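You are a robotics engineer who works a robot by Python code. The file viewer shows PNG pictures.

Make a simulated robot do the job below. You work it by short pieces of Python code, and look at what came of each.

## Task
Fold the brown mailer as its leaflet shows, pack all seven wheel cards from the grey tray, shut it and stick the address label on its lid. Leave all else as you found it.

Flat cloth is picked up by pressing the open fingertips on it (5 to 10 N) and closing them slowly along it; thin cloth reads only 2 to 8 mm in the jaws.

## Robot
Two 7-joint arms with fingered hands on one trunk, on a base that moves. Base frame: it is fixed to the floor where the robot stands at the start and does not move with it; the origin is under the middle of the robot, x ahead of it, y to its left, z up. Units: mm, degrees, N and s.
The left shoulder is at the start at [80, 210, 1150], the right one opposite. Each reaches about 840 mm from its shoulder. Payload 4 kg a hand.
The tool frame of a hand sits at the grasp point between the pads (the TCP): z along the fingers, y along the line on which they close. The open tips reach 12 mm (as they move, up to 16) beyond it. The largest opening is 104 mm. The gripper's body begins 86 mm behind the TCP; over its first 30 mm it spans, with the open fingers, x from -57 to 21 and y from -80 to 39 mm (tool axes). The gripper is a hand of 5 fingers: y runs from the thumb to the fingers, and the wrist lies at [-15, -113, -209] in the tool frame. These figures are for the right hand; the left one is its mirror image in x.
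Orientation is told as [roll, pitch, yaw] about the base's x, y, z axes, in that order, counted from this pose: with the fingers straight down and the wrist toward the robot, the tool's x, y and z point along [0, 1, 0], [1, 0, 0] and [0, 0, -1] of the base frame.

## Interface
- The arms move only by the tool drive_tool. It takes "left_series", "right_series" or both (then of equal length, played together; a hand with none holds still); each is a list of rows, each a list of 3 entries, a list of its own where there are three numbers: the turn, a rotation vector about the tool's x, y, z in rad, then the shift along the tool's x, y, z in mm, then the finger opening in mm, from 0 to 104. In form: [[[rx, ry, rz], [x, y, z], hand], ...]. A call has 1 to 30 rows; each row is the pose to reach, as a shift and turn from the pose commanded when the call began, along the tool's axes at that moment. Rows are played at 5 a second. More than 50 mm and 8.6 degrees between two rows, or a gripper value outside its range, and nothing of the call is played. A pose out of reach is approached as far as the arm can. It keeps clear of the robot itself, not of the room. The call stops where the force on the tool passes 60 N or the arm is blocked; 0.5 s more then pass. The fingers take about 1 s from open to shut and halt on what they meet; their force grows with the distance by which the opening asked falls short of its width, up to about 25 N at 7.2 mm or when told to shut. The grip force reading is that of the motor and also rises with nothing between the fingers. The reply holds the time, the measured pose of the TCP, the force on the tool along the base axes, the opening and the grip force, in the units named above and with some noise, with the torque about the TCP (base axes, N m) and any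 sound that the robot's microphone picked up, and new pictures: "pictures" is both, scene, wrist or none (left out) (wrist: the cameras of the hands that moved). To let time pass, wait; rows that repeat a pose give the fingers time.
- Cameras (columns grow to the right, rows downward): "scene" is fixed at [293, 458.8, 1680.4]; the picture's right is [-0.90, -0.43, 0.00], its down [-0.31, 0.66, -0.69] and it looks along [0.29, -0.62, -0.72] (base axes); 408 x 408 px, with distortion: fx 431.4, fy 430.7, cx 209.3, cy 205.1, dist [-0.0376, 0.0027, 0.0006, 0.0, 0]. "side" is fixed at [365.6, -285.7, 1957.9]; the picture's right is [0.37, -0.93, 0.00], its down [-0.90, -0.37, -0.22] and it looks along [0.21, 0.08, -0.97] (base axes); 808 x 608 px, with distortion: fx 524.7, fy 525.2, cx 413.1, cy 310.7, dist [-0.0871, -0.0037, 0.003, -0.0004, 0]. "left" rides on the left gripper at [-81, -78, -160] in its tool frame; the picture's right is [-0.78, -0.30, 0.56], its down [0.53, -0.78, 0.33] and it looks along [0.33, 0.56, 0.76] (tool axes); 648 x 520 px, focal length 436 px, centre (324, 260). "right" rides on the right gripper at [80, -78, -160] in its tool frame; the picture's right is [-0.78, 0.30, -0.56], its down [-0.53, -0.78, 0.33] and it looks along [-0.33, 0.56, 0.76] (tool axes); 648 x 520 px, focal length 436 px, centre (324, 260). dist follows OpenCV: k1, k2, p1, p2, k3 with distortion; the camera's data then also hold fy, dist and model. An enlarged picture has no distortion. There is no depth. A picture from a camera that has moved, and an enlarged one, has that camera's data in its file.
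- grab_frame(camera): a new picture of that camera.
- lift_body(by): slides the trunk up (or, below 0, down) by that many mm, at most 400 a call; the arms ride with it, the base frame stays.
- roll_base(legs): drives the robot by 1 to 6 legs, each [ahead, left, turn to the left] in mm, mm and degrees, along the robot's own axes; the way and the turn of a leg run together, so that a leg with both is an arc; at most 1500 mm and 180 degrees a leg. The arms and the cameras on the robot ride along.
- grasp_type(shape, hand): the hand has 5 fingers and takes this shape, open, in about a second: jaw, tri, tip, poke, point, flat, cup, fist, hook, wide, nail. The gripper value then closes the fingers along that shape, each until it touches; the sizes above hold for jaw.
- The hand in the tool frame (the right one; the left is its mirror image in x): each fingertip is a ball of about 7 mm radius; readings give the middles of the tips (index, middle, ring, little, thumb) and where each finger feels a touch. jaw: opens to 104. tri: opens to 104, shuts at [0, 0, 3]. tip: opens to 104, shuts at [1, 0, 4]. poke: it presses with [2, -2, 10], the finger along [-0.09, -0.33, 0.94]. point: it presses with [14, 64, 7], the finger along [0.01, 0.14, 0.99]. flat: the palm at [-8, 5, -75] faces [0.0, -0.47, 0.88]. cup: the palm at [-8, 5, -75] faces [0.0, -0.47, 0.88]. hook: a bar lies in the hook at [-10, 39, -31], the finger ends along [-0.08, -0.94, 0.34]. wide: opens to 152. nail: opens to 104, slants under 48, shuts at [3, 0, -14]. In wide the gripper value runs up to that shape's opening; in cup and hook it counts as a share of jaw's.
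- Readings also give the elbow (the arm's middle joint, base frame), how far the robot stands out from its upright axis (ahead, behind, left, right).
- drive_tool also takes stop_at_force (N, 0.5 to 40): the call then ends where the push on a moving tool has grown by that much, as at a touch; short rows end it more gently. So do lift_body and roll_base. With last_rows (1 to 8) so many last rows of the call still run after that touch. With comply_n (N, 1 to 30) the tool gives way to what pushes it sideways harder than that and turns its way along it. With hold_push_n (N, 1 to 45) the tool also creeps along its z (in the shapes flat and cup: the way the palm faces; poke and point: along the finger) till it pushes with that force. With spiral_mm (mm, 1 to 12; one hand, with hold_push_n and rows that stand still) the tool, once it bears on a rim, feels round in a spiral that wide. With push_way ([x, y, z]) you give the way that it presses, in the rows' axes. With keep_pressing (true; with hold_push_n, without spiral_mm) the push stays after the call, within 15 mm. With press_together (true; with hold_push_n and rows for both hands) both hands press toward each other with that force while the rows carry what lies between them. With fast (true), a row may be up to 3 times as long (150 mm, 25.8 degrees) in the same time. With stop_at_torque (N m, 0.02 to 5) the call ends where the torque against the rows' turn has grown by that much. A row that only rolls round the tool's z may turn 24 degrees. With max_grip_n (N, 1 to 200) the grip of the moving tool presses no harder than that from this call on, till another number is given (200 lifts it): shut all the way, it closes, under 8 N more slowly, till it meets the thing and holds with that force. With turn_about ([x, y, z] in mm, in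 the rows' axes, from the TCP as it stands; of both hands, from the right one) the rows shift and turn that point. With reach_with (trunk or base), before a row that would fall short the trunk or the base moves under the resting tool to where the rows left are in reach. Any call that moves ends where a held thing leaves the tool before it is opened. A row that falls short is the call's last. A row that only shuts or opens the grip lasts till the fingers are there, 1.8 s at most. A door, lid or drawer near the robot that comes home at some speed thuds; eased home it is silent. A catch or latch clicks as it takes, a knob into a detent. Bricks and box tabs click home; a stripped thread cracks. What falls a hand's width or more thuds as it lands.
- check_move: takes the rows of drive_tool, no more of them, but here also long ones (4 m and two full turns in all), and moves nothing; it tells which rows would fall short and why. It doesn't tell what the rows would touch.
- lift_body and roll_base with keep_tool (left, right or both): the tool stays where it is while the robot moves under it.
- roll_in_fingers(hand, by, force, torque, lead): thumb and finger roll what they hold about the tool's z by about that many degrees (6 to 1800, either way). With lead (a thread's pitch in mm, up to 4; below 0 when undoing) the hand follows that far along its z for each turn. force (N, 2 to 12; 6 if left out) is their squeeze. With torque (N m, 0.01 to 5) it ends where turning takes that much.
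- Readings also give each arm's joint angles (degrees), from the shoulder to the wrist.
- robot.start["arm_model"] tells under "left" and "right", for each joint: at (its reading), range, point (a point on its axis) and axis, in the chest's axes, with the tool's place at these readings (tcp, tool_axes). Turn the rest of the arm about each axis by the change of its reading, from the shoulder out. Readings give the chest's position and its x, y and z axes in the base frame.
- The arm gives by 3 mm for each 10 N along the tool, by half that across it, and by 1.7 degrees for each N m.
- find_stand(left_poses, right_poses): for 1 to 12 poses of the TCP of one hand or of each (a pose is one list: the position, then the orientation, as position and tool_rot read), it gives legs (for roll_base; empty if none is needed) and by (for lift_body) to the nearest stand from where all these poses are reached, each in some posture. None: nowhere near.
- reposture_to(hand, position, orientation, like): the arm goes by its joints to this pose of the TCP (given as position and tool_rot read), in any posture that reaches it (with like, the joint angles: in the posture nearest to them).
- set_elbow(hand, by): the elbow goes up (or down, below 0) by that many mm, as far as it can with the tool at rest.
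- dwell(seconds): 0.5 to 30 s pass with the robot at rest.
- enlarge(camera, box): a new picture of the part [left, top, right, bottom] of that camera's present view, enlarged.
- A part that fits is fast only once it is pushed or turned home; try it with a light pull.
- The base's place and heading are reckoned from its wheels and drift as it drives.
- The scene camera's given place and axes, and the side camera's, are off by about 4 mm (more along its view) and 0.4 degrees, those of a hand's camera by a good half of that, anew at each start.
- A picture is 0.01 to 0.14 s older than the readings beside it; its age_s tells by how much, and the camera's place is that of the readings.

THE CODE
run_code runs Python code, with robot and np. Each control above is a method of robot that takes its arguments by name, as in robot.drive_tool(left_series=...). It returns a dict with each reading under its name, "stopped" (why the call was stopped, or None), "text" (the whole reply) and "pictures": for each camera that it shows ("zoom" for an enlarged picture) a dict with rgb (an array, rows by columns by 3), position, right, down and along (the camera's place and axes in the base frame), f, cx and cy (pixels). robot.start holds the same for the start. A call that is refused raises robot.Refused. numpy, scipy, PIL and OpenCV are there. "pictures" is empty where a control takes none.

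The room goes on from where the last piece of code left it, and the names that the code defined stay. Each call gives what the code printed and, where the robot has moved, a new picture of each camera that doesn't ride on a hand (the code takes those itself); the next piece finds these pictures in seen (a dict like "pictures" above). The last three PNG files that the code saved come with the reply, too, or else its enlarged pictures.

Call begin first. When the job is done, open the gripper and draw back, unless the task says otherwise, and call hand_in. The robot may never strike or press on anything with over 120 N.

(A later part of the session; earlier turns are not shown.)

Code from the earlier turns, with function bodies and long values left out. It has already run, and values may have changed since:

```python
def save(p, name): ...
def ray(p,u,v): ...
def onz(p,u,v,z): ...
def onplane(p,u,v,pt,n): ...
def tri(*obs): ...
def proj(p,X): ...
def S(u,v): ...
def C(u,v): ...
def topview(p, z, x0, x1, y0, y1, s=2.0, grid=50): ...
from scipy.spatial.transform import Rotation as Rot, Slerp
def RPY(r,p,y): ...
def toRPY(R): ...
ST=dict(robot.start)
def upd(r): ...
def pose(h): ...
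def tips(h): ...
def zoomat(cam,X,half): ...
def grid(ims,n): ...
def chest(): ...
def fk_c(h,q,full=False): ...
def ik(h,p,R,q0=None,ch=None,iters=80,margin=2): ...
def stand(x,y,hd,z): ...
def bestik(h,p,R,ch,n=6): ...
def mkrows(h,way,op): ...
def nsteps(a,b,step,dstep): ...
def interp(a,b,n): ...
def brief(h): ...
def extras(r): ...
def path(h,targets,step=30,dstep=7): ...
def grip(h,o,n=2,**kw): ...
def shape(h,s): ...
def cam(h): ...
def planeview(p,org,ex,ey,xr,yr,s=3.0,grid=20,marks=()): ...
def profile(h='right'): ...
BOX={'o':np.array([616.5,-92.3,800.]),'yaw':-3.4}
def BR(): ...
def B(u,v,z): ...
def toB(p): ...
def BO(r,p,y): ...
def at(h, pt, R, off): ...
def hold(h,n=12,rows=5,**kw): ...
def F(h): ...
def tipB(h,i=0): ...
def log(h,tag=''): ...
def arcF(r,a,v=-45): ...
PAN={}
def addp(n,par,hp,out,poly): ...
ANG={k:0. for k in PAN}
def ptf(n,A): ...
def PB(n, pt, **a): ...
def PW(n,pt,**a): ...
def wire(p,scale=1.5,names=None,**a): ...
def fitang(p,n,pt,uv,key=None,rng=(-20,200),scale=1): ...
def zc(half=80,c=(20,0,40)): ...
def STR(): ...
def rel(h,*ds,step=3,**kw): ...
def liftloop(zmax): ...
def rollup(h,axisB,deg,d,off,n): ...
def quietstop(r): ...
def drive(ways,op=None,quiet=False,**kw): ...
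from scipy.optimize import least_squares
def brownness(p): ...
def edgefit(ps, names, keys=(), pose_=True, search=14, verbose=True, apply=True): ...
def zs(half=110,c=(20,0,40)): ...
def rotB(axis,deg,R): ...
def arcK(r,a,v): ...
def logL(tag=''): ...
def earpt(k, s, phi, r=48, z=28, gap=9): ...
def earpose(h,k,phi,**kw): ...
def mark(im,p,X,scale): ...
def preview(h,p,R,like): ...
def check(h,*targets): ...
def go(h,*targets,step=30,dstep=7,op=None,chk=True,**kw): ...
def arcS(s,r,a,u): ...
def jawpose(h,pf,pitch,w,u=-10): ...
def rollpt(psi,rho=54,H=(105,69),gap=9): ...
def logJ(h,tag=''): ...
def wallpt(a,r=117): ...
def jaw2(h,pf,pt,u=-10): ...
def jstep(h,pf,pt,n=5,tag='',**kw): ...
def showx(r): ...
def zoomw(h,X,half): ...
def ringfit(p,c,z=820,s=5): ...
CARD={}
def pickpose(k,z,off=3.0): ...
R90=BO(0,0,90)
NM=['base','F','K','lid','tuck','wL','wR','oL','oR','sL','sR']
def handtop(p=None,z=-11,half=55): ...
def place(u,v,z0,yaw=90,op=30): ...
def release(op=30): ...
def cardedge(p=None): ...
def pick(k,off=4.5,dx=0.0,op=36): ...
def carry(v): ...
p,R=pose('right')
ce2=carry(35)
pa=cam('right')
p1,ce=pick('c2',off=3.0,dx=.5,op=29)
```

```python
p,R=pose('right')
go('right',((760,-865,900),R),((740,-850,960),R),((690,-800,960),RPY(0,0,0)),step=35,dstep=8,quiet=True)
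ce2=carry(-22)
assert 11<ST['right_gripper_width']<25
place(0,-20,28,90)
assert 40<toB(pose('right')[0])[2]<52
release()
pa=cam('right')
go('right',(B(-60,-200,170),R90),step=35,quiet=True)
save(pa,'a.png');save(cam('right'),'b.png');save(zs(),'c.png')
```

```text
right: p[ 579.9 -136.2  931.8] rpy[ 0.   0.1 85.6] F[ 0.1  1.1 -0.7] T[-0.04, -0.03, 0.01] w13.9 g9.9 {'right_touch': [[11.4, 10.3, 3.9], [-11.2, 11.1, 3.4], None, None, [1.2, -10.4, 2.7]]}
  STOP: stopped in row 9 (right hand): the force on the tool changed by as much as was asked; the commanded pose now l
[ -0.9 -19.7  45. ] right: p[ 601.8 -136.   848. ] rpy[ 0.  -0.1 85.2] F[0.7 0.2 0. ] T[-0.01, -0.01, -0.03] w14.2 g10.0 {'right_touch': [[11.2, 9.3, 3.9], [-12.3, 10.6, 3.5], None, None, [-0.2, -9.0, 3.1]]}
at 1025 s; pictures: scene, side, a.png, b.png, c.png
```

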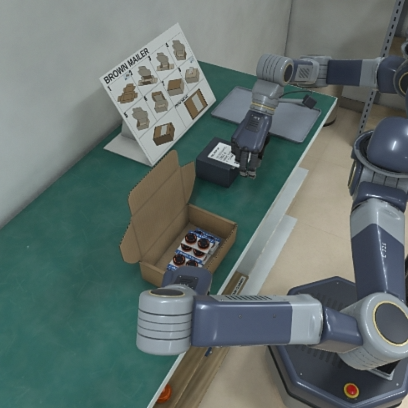

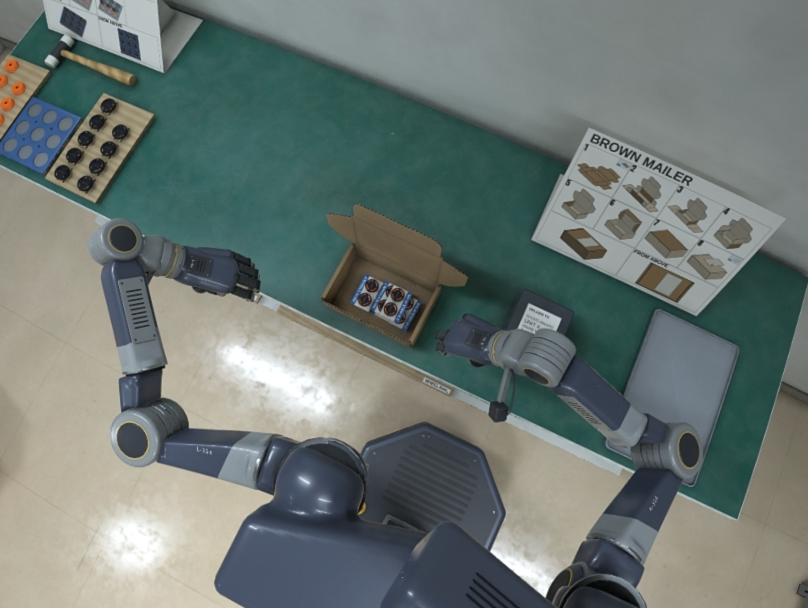

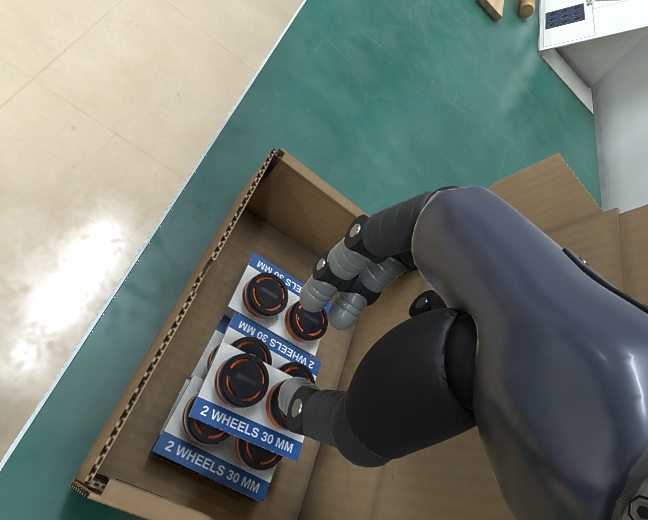

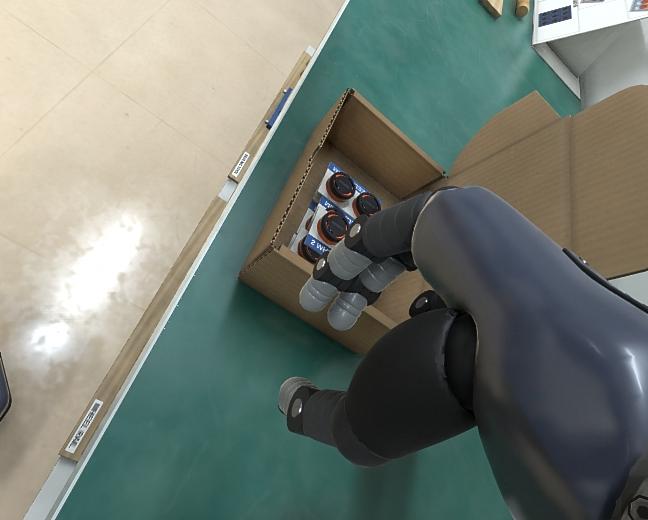

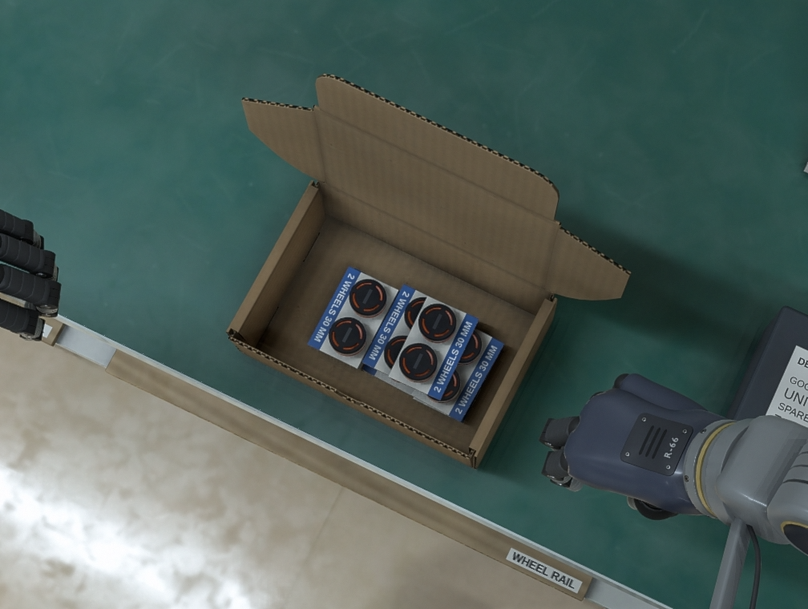

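```python
for n in ['lid','tuck','wL','K']: print(n,PAN[n])
go('right',(B(-130,-300,220),BO(0,0,70)),step=35,quiet=True)
x,y,hd=ST['robot x, y, heading'];print(x,y,hd)
def baseto(X,Y,H):
    x,y,hd=ST['robot x, y, heading'];c,s=np.cos(np.radians(hd)),np.sin(np.radians(hd))
    d=np.array([X-x,Y-y]);legs=[[c*d[0]+s*d[1],-s*d[0]+c*d[1],0]]
    if abs(H-hd)>.7: legs.append([0,0,H-hd])
    r=upd(robot.roll_base(legs=legs));print(r['stopped'],ST['robot x, y, heading'])
baseto(100,-76,-4.0)
r=upd(robot.lift_body(by=60));print(ST['chest position'])
print(brief('left'));print(brief('right'))
print(robot.start['arm_model']['left'])
```

```text
lid ('K', array([138.,   0.,  -1.]), array([1., 0., 0.]), array([[138., -98.,   0.],
       [138.,  98.,   0.],
       [273.,  98.,   0.],
       [273., -98.,   0.]]))
tuck ('lid', array([273.,   0.,  -1.]), array([1., 0., 0.]), array([[273., -93.,   0.],
       [273.,  93.,   0.],
       [315.,  93.,   0.],
       [329.,  87.,   0.],
       [335.,  73.,   0.],
       [335., -73.,   0.],
       [329., -87.,   0.],
       [315., -93.,   0.]]))
wL ('lid', array([ 0., 98., -1.]), array([0., 1., 0.]), array([[141.,  98.,   0.],
       [143., 110.,   0.],
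       [150., 121.,   0.],
       [165., 135.,   0.],
       [180., 146.,   0.],
       [198., 157.,   0.],
       [245., 157.,   0.],
       [266.,  98.,   0.]]))
K ('base', array([69.5,  0. , -1. ]), array([1., 0., 0.]), array([[  69.5, -106. ,    0. ],
       [  69.5,  106. ,    0. ],
       [ 138. ,  106. ,    0. ],
       [ 138. , -106. ,    0. ]]))
153.3 -401.8 -3.3
None [104.6, -80.8, -4.0]
[104.4, -77.7, 1206.9]
left: p[ 424.   437.8 1069.9] rpy[  0.1  -5.1 -74.6] F[ 0.3 -0.4  0. ] T[-0.03, -0.01, -0.01] w40.4 g0.0 
right: p[ 400.9  -84.  1082.9] rpy[ 0.2  0.1 64.8] F[ 0.  -0.2 -0.8] T[-0.02, -0.01, 0.02] w31.3 g0.1 
{'at': [70.55, 70.29, -44.87, 113.94, 66.52, -105.23, 22.51], 'range': [[-107.0, 107.0], [-66.0, 124.0], [-147.0, 147.0], [2.0, 147.0], [-164.0, 164.0], [-115.0, 115.0], [-172.0, 172.0]], 'point': [[77.8, 210.2, 70.2], [77.9, 210.2, 0.2], [106.2, 290.1, -30.1], [157.3, 476.7, -114.2], [198.5, 425.1, -41.7], [311.2, 349.9, 110.8], [353.4, 349.8, 55.0]], 'axis': [[-0.0018, 0.0002, 1.0], [0.9429, -0.333, 0.0017], [-0.3141, -0.8876, 0.3368], [0.5902, -0.4604, -0.663], [-0.5521, 0.3689, -0.7477], [-0.3049, -0.924, -0.2307], [-0.6037, 0.0002, 0.7972]], 'slides': [False, False, False, False, False, False, False], 'tcp': [425.1, 334.8, -98.1], 'tool_axes': [[-0.0002, 1.0, -0.0004], [1.0, 0.0002, 0.0023], [0.0023, -0.0004, -1.0]]}
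at 1031 s; pictures: scene, side
```

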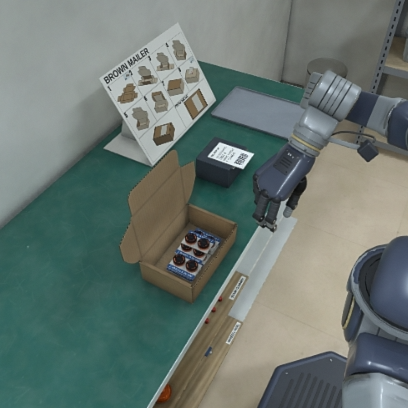

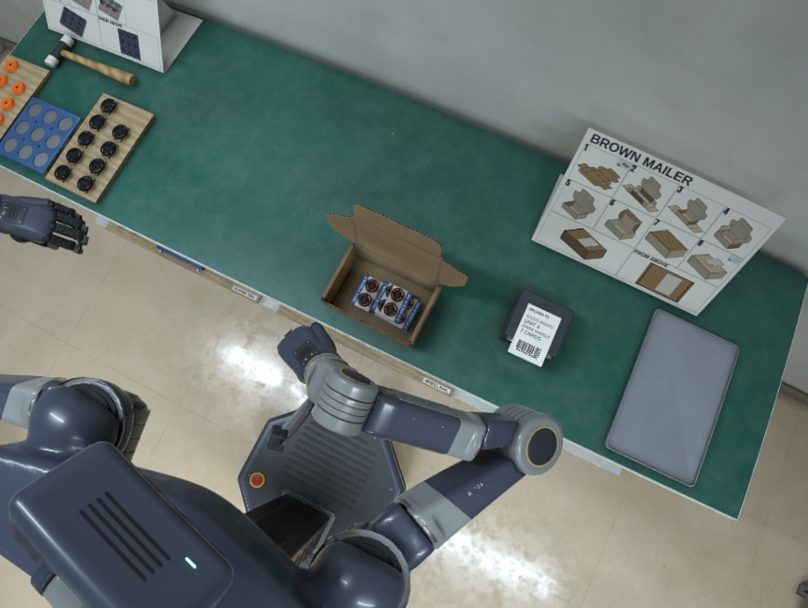

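```python
SG={'left':1,'right':-1}
def HS(h,a=0,lam=0,tilt=0):
    s=SG[h];z=np.array([0,-s,0.]);y=np.array([1.,0,0]);M=np.c_[np.cross(y,z),y,z]
    # tilt: fingers pointing down by that much; a: turn toward the front; lam: with the lid
    M=Rot.from_rotvec([0,-np.radians(lam),0]).as_matrix()@Rot.from_rotvec([0,0,-s*np.radians(a)]).as_matrix()@Rot.from_rotvec([s*np.radians(tilt),0,0]).as_matrix()@M
    return BR()@M
print(HS('left',0,0,20)[:,2],HS('left',37,0,0)[:,2],HS('left',37,55,0)[:,1])
def wingpt(h,th,s=85,r=44,off=9,**a):
    k='wL' if h=='left' else 'wR';return PW(k,[[138+s,SG[h]*(98+r),-1.5-off]],**{k:th},**a)[0]
print(toB(wingpt('left',0)),toB(wingpt('left',90)),toB(wingpt('right',90)))
for h,o in (('left','right'),('right','left')):
    hold_=(PW('lid',[[138+127,SG[h]*50,-1.5]])[0],BO(0,5,0))
    up=(hold_[0]-hold_[1][:,2]*100,hold_[1])
    print(o,'hold',toB(hold_[0]).round(),check(o,up,hold_)[:200],ik(o,*hold_)[:2])
    for a,tl in ((15,0),(15,20),(5,20),(25,30)):
        ps=[at(h,wingpt(h,th),HS(h,a,0,tl),[7,42,3]) for th in (-20,0,45,92)]
        print(h,a,tl,check(h,*ps)[:160],[round(ik(h,*p)[1]) for p in ps],ik(h,*ps[1])[0].round())
```

```text
[-0.1 -0.9 -0.3] [-0.7 -0.7  0. ] [ 0.4 -0.6  0.7]
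[ 92.3 142.  151.1] [ 39.  107.5 155.8] [  39.  -107.5  155.8]
right hold [ 87.  50. 194.] every row is in reach (array([  1.4,  80.1, -72.7,  66.2,  45.7, -85.8,  60.5]), np.float64(0.004358372129898419))
left 15 0 every row is in reach [0, 0, 0, 0] [ 49.  51. -78.  47. 150. -70. -19.]
left 15 20 every row is in reach [0, 0, 0, 0] [ 55.  58. -82.  61. 135. -59. -14.]
left 5 20 every row is in reach [0, 0, 0, 0] [ 63.  54. -86.  73. 129. -45.  -6.]
left 25 30 every row is in reach [0, 0, 0, 0] [ 48.  65. -81.  53. 133. -68. -19.]
left hold [ 87. -50. 194.] every row is in reach (array([  1.4,  94.2, -94.9,  65. ,  66.4, -73.7,  67.6]), np.float64(0.0031026271063854857))
right 15 0 every row is in reach [0, 0, 0, 0] [ 44.  40. -48.  48. 122. -78. -11.]
right 15 20 every row is in reach [0, 0, 0, 0] [ 49.  43. -52.  62. 105. -72.  -5.]
right 5 20 every row is in reach [0, 0, 0, 0] [ 56.  35. -54.  75.  97. -63.   3.]
right 25 30 every row is in reach [0, 0, 0, 0] [ 44.  52. -52.  55. 104. -79. -12.]
at 1031 s; pictures: scene, side
```

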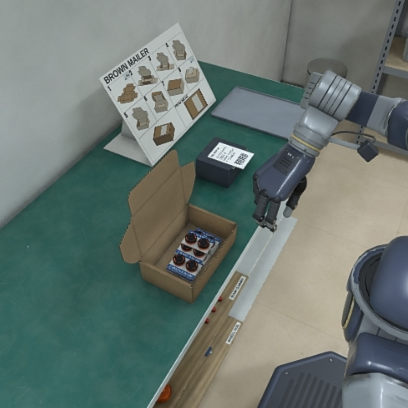

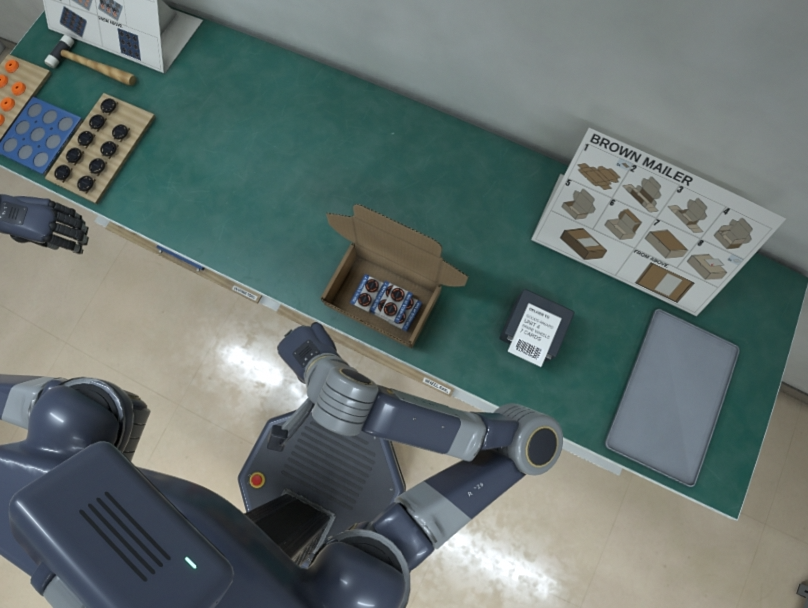

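```python
shape('right','jaw');shape('left','tip')
go('left',(B(-20,330,230),HS('left',12,0,15)),(B(20,260,175),HS('left',12,0,15)),step=35,dstep=8,op=70,quiet=True)
go('right',(B(-60,0,320),BO(0,5,0)),(B(60,50,320),BO(0,5,0)),step=35,dstep=8,op=40,quiet=True,max_grip_n=200)
upd(robot.dwell(seconds=.5))
print(brief('left'),np.array(ST['left_fingertips']));print(brief('right'));print(ST['left_joint angles'],ST['right_joint angles'])
pr=cam('right');pl=cam('left');pz=zs()
edgefit([pr,pl],['F','oL','oR','lid','wL','wR','tuck','K'],keys=('K','lid','wL','wR'),apply=False)
edgefit([pr,pl,pz],['F','oL','oR','lid','wL','wR','tuck','K'],keys=('K','lid','wL','wR'),apply=False)
save(wire(pr,1.5,NM),'a.png');save(wire(pl,1.5,NM),'b.png');save(wire(pz,1.2,NM),'c.png')
```

```text
left: p[645.6 140.4 977.5] rpy[-74.9   0.1 -16.8] F[-1.2  0.5 -0.9] T[0.01, -0.01, 0.0] w68.9 g0.1  [[  0.2  41.1   3.4]
 [  9.1  -4.1 -48.1]
 [ 23.9  -6.8 -54.3]
 [ 36.   -8.2 -62.3]
 [  0.5 -43.    3. ]]
right: p[ 669.   -73.2 1122.4] rpy[-0.1  4.7 -4.4] F[-0.1  0.  -0.1] T[0.01, 0.02, 0.03] w38.4 g0.1 
[67.0, 58.2, -78.6, 58.8, 136.8, -73.0, -13.6] [3.1, 102.1, -78.9, 68.6, 67.8, -91.1, 63.9]
fit 130 pts rms 1.99 [ 605.1 -112.8  803. ] -5.13 {'K': np.float64(82.9), 'lid': np.float64(3.6), 'wL': np.float64(7.9), 'wR': np.float64(-2.0)}
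fit 203 pts rms 1.99 [ 604.8 -115.2  803. ] -4.68 {'K': np.float64(87.1), 'lid': np.float64(-2.4), 'wL': np.float64(3.8), 'wR': np.float64(-1.9)}
at 1041 s; pictures: scene, side, a.png, b.png, c.png
```

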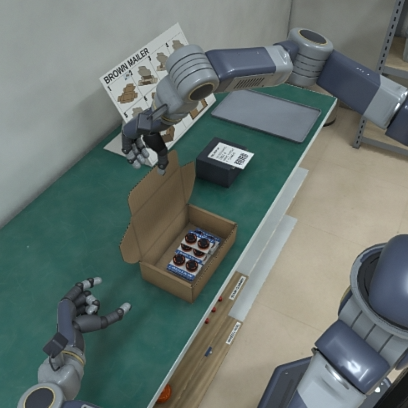

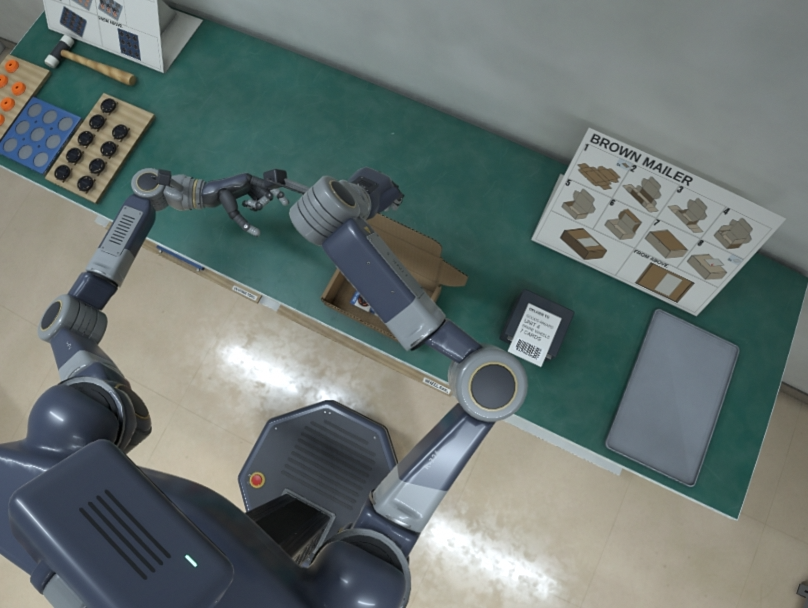

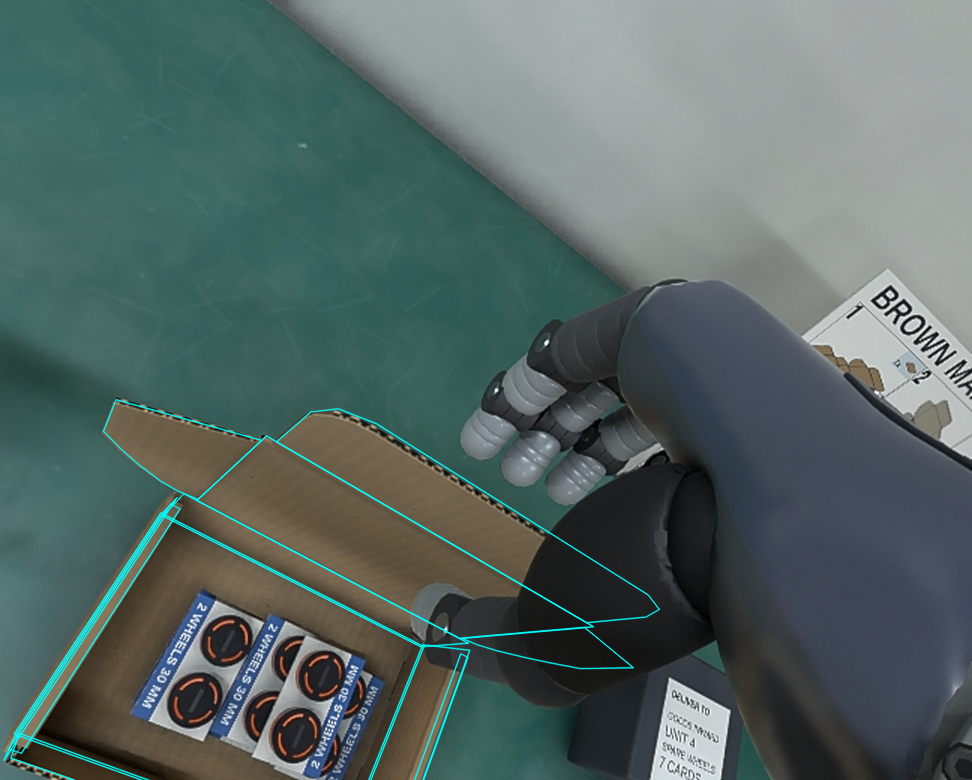

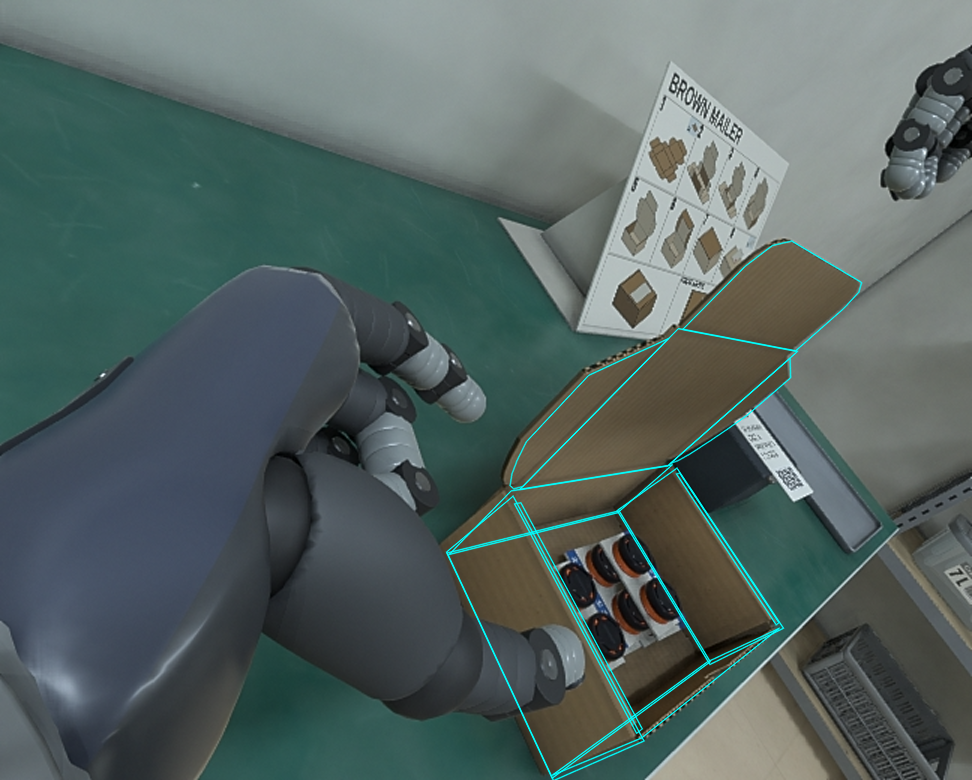

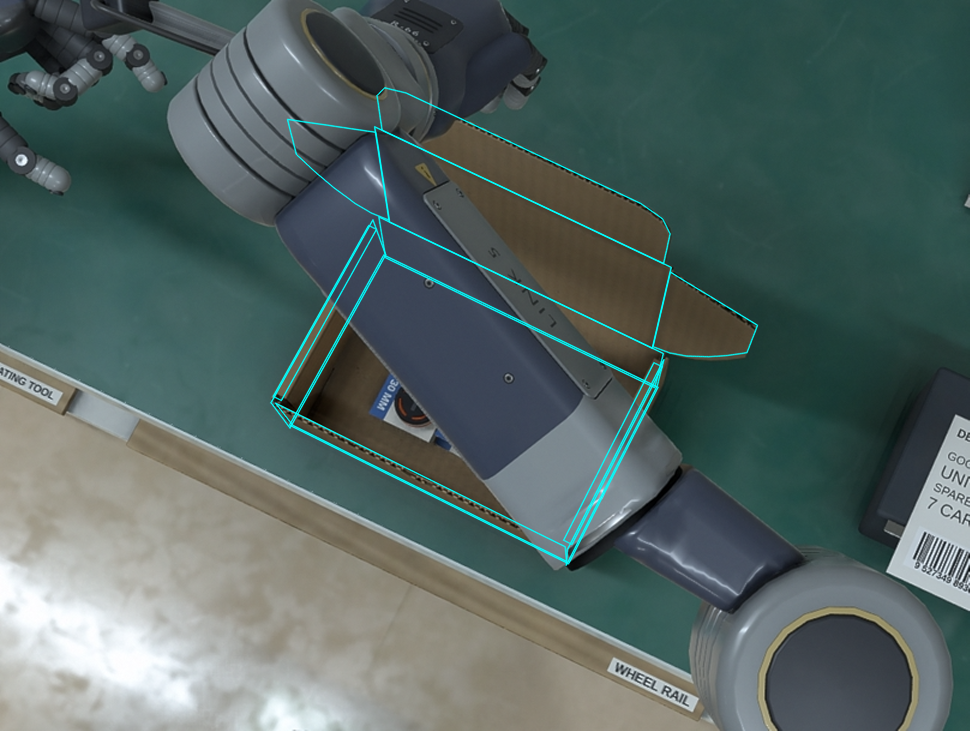

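```python
BOX['o'][:2]=[604.8,-114];BOX['yaw']=-4.8
def lidhold(h,v,s): return (PW('lid',[[138+s,v,-1.5]])[0],BO(0,5,0))
go('right',lidhold('right',50,235),lidhold('right',50,180),step=15,quiet=True)
print(brief('right'))
r=go('right',lidhold('right',50,129),step=5,quiet=True,stop_at_force=1.5)
print(brief('right'),toB(pose('right')[0]))
save(cam('right'),'a.png');save(cam('left'),'b.png')
```

```text
right: p[ 700.   -70.3 1049.5] rpy[-0.2  5.1 -5. ] F[ 0.3 -0.4  0.8] T[-0.04, 0.0, -0.02] w38.4 g0.1 
right: p[695.3 -70.8 998.5] rpy[-0.2  5.1 -5. ] F[-0.1  0.6 -0.2] T[-0.03, -0.01, 0.03] w38.4 g0.0  [ 86.6  50.6 195.5]
at 1045 s; pictures: scene, side, a.png, b.png
```

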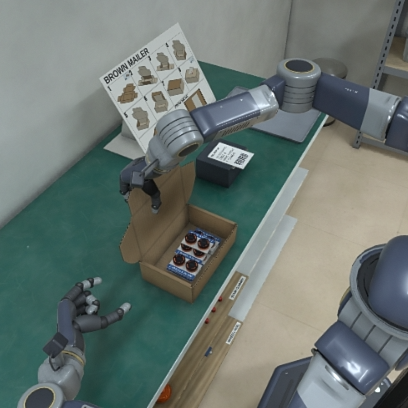

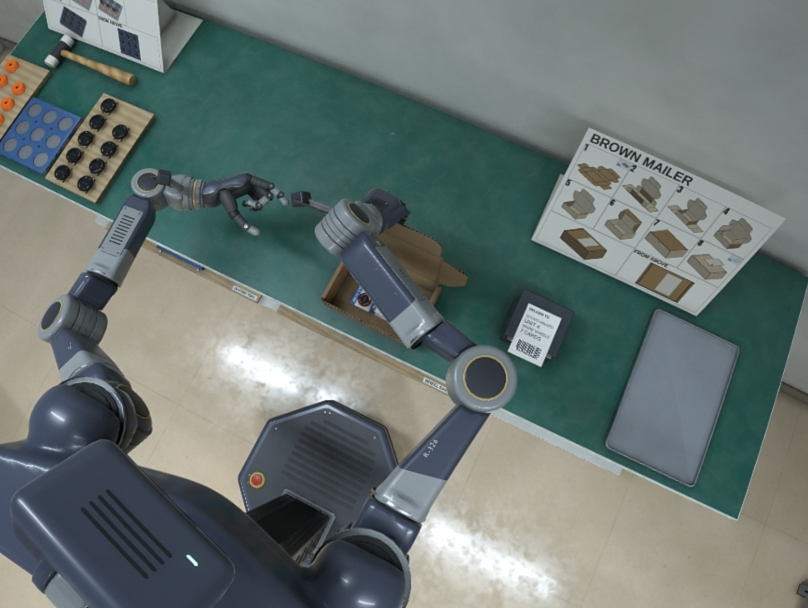

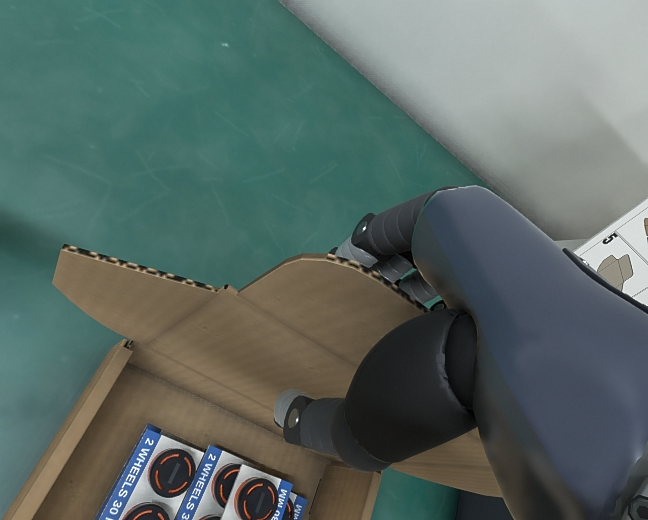

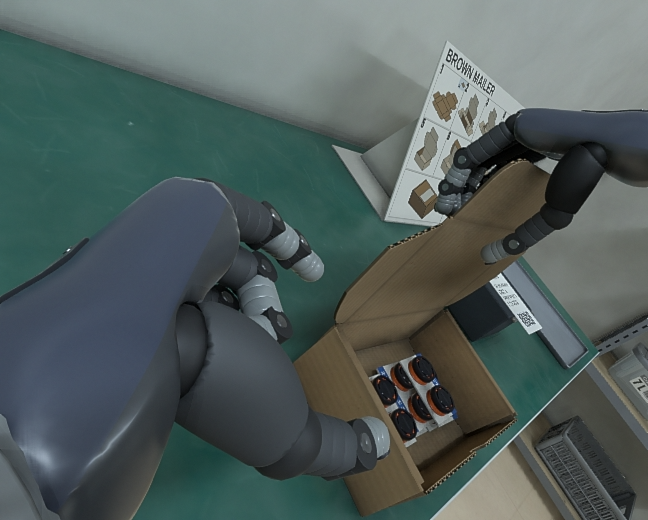

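```python
drive({'right':[pose('right')]*6},{'right':[30,20,12,6,0,0]},quiet=True,max_grip_n=20)
print(brief('right'))
IDX=[0,41.5,3.4]
def wpose(h,th,r=44,s=85,a=None,off=8.5):
    if a is None: a=np.interp(th,[0,60,95],[15,15,22])
    return at(h,wingpt(h,th,s,r,off),HS(h,a,0,15),IDX)
h='left'
p,R=wpose(h,-15)
go(h,(p+BR()@[0,50,0],R),(p,R),step=20,quiet=True)
for ths in ([-5,5,12,20],[28,36,44,52]):
    drive({h:[wpose(h,t) for t in ths]},quiet=True);print(brief(h));print('   ',brief('right'))
pl=cam('left');pr=cam('right')
save(wire(pr,1.5,['lid','wL','oL'],wL=52),'a.png');save(wire(pl,1.5,['lid','wL','oL'],wL=52),'b.png')
```

```text
right: p[695.4 -70.9 998.5] rpy[ 0.   5.1 -4.8] F[ 0.4 -0.7 -1. ] T[0.03, -0.02, 0.05] w6.9 g19.4 {'right_touch': [[5.9, 4.3, 3.1], [-11.4, 4.2, 2.9], [-28.6, 3.2, -0.4], [-43.7, 3.0, -11.9], [-0.7, 0.6, 0.2]]}
left: p[655.4  38.4 955.9] rpy[-75.2  -0.  -19.8] F[1.9 0.5 0.1] T[-0.01, 0.02, 0.06] w71.4 g0.0 {'left_touch': [[-0.8, 39.3, 7.7], None, None, None, None]}
    right: p[694.6 -70.5 999.5] rpy[-0.2  5.3 -4.8] F[-1.7  0.8 -0.3] T[0.01, 0.05, 0.14] w5.2 g20.2 {'right_touch': [[4.8, 2.9, 3.3], [-10.9, 3.1, 3.7], [-27.2, 2.9, -0.8], [-44.2, 2.4, -12.5], [0.4, -0.4, 0.8]]}
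left: p[631.   29.9 957.4] rpy[-74.8  -0.3 -19.6] F[ 3.1 -0.4 -0.5] T[0.0, -0.01, 0.1] w70.6 g0.0 {'left_touch': [[-2.6, 40.4, 8.1], None, None, None, None]}
    right: p[694.8 -72.3 999.3] rpy[-0.3  5.3 -4.3] F[-2.8  0.1 -1.3] T[0.05, 0.1, 0.24] w5.0 g20.1 {'right_touch': [[5.7, 0.9, 1.5], [-10.4, 3.3, 2.1], [-27.8, 3.6, 0.7], [-43.4, 5.8, -11.8], [0.5, -1.8, 1.9]]}
at 1053 s; pictures: scene, side, a.png, b.png
```

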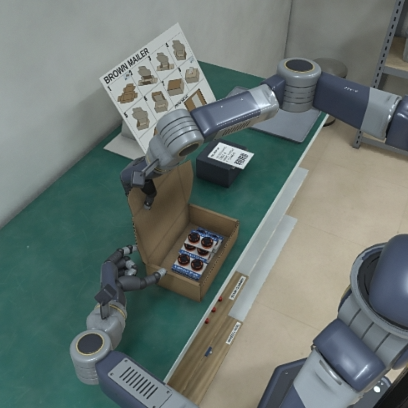

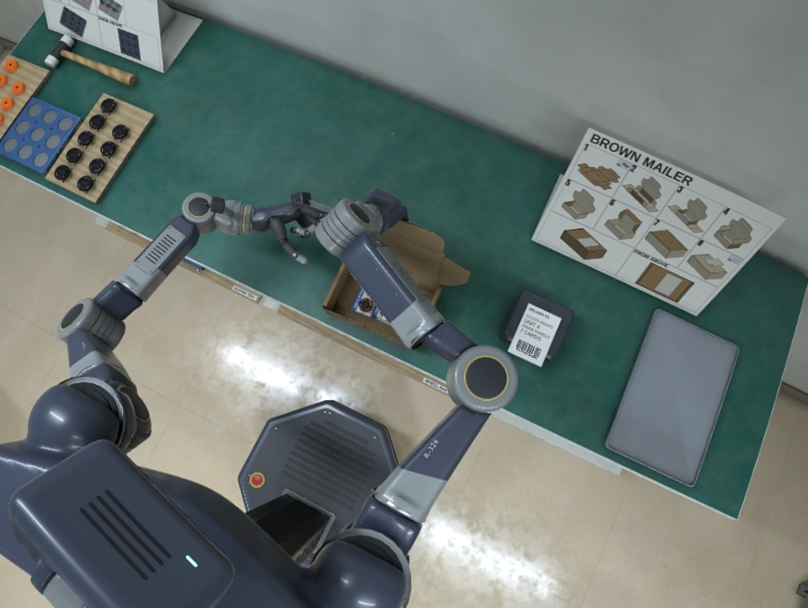

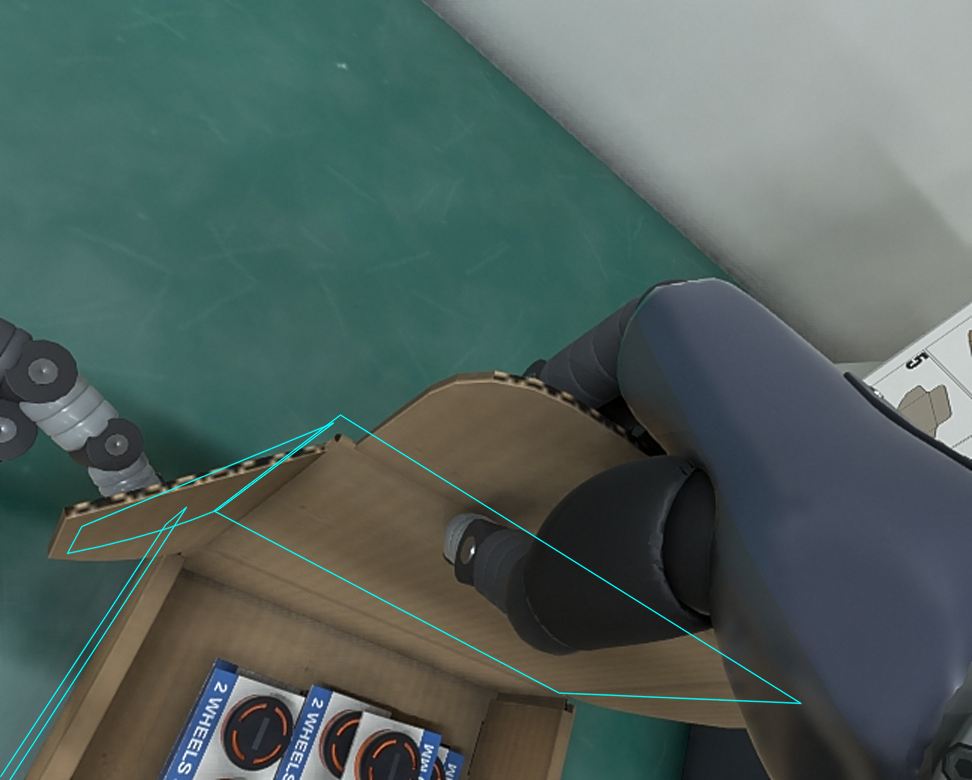

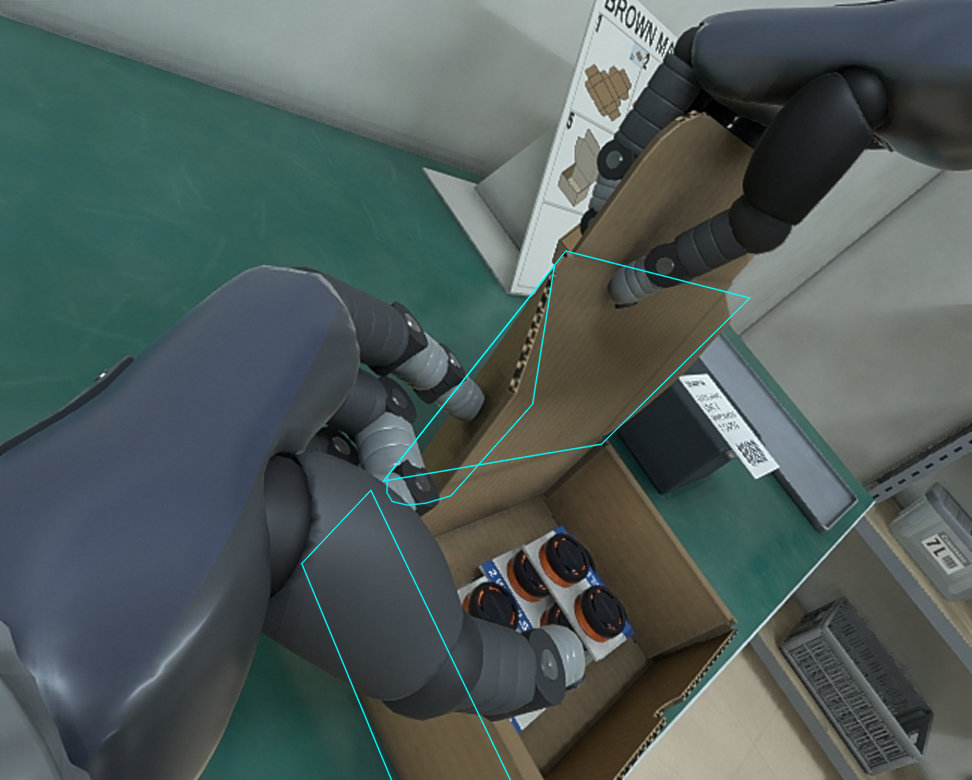

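```python
pz=zs();pc=zc() if 'zc' in globals() else None
BOX['o'][:2]=[598,-122];BOX['yaw']=2;ANG['wL']=30;ANG['lid']=-3
edgefit([pr,pl,pz],['F','oL','oR','lid','wL','wR','tuck','K'],keys=('K','lid','wL'),search=25)
edgefit([pr,pl,pz],['F','oL','oR','lid','wL','wR','tuck','K'],keys=('K','lid','wL'),search=10)
save(wire(pr,1.5,NM),'a.png');save(wire(pl,1.5,NM),'b.png');save(wire(pz,1.2,NM),'c.png')
```

```text
fit 145 pts rms 2.05 [ 596.2 -121.5  803. ] -2.9 {'K': np.float64(80.6), 'lid': np.float64(0.7), 'wL': np.float64(48.3)}
fit 144 pts rms 1.99 [ 596.2 -121.5  803. ] -2.91 {'K': np.float64(80.5), 'lid': np.float64(0.7), 'wL': np.float64(48.8)}
at 1053 s; pictures: a.png, b.png, c.png
```

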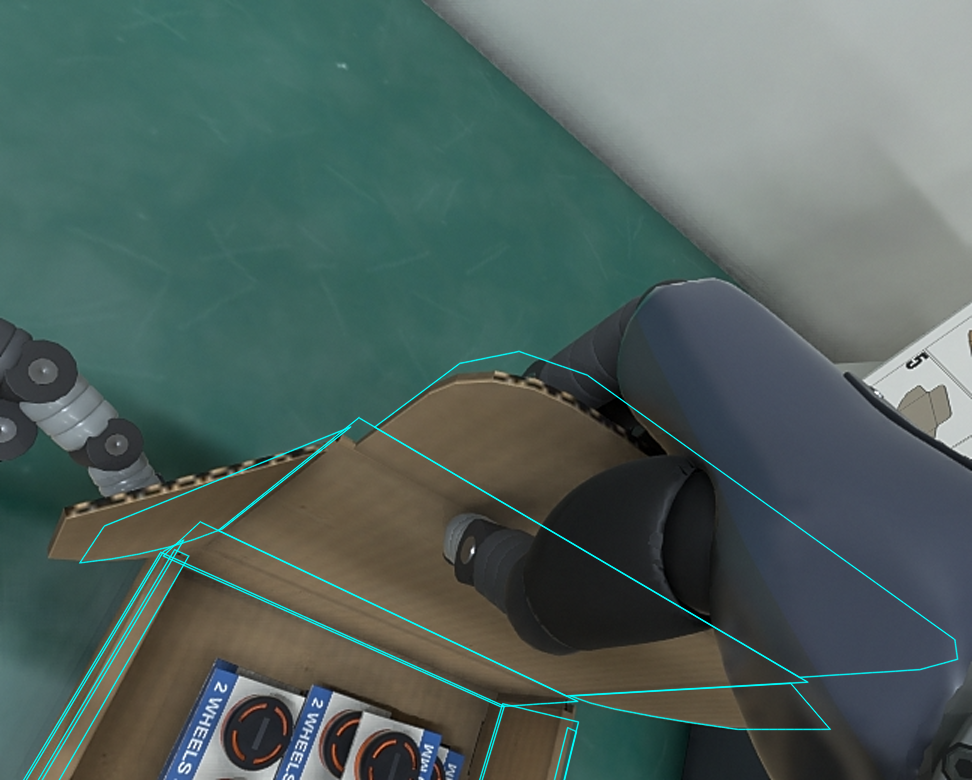

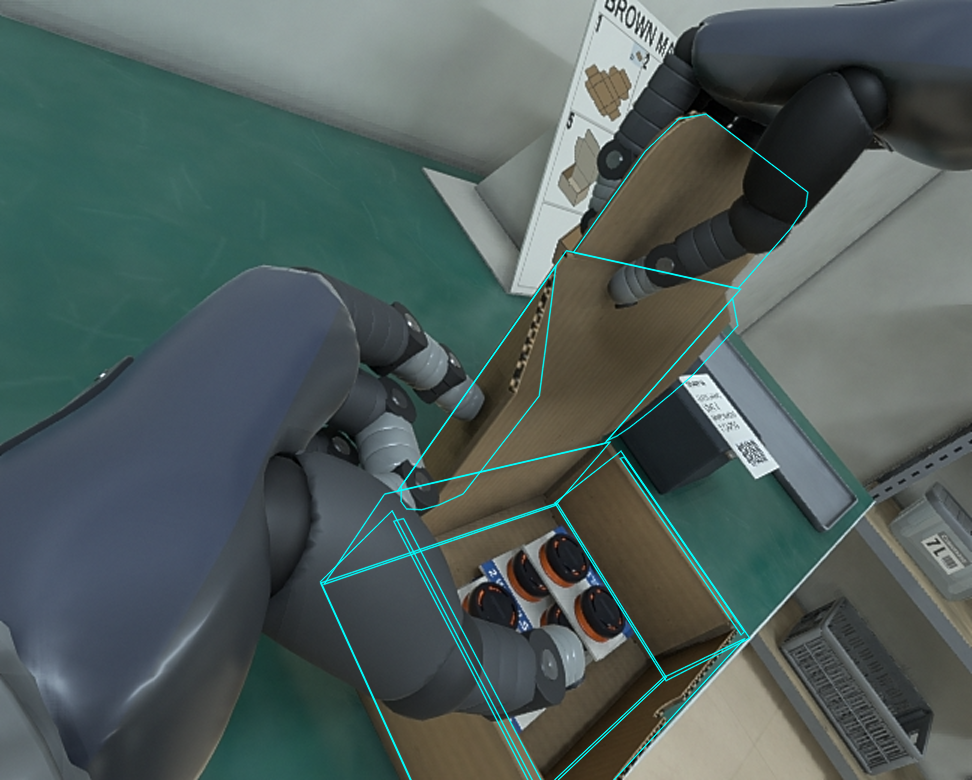

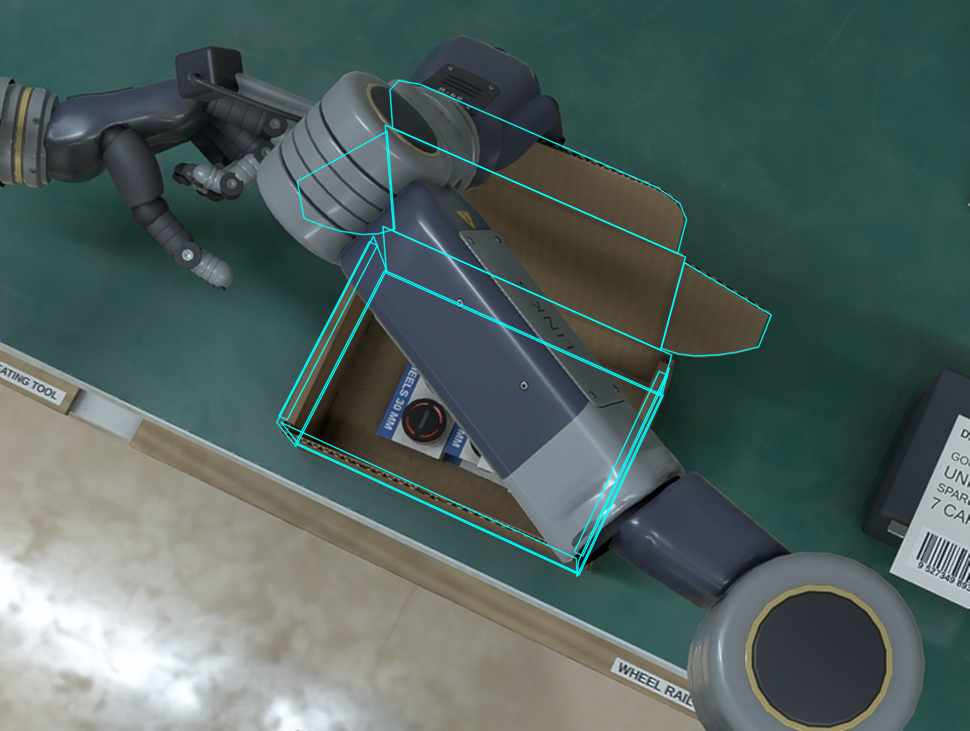

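```python
def ptfit(obs,keys,six=False,apply=True):
    x0=np.r_[BOX['o'][:2],BOX['yaw'],0,0,0,[ANG[k] for k in keys]]
    def res(x):
        A={**ANG,**dict(zip(keys,x[6:]))};Rb=Rot.from_euler('xyz',[x[4],x[5],x[2]],degrees=True).as_matrix();o=np.r_[x[:2],803+x[3]];r=[]
        for p,n,q,uv in obs:
            R,t=ptf(n,A);r+=list(proj(p,o+Rb@(R@np.array(q,float)+t))[0]-uv)
        return np.r_[r,x[3:6]*(.05 if six else 100),(x[6:]-x0[6:])*.02]
    s=least_squares(res,x0);x=s.x
    print('pose',x[:6].round(1),dict(zip(keys,x[6:].round(1))),'res',s.fun[:2*len(obs)].round(0))
    if apply: BOX['o'][:2]=x[:2];BOX['yaw']=x[2];ANG.update(dict(zip(keys,x[6:])))
k=1/1.5
obs=[(pr,'wL',(245,157,0),np.array([66,512])*k),(pr,'wL',(198,157,0),np.array([50,556])*k),(pr,'lid',(273,98,0),np.array([338,438])*k),
(pr,'lid',(138,98,0),np.array([184,556])*k),(pr,'base',(68,-100.5,70),np.array([572,705])*k),(pr,'base',(68,100.5,0),np.array([178,598])*k),
(pl,'base',(-68,-100.5,70),np.array([733,622])*k),(pl,'base',(68,-100.5,0),np.array([546,494])*k),(pl,'lid',(138,-98,0),np.array([604,445])*k),(pl,'wL',(245,157,0),np.array([516,392])*k),(pl,'lid',(273,98,0),np.array([566,251])*k),
(pz,'wR',(245,-157,0),np.array([771,315])/1.2),(pz,'lid',(273,-98,0),np.array([684,257])/1.2)]
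ptfit(obs,('K','lid','wL','wR'),six=True,apply=False)
ptfit(obs,('K','lid','wL','wR'))
save(wire(pr,1.5,NM),'a.png');save(wire(pl,1.5,NM),'b.png');save(zoomat('scene',B(20,0,80),70),'c.png')
```

```text
pose [ 594.9 -126.6    0.9   -0.9    0.1    0.4] {'K': np.float64(86.2), 'lid': np.float64(-7.9), 'wL': np.float64(34.0), 'wR': np.float64(6.9)} res [  1.  -3.  -3.   1.   3.  -1.  11.   4.  -2.   3.  -8. -14.   6.   1.   1.   4.   0.  -0.   2.   4.   3.  10.  -2.  -1.   3.  -9.]
pose [ 595.  -126.6    0.9   -0.    -0.     0. ] {'K': np.float64(85.9), 'lid': np.float64(-7.8), 'wL': np.float64(34.0), 'wR': np.float64(7.3)} res [ -0.  -3.  -4.   1.   3.  -1.  11.   4.  -1.   4.  -8. -14.   7.   1.   2.   4.   1.  -1.   3.   3.   4.   8.  -2.  -1.   2.  -9.]
at 1053 s; pictures: a.png, b.png, c.png
```

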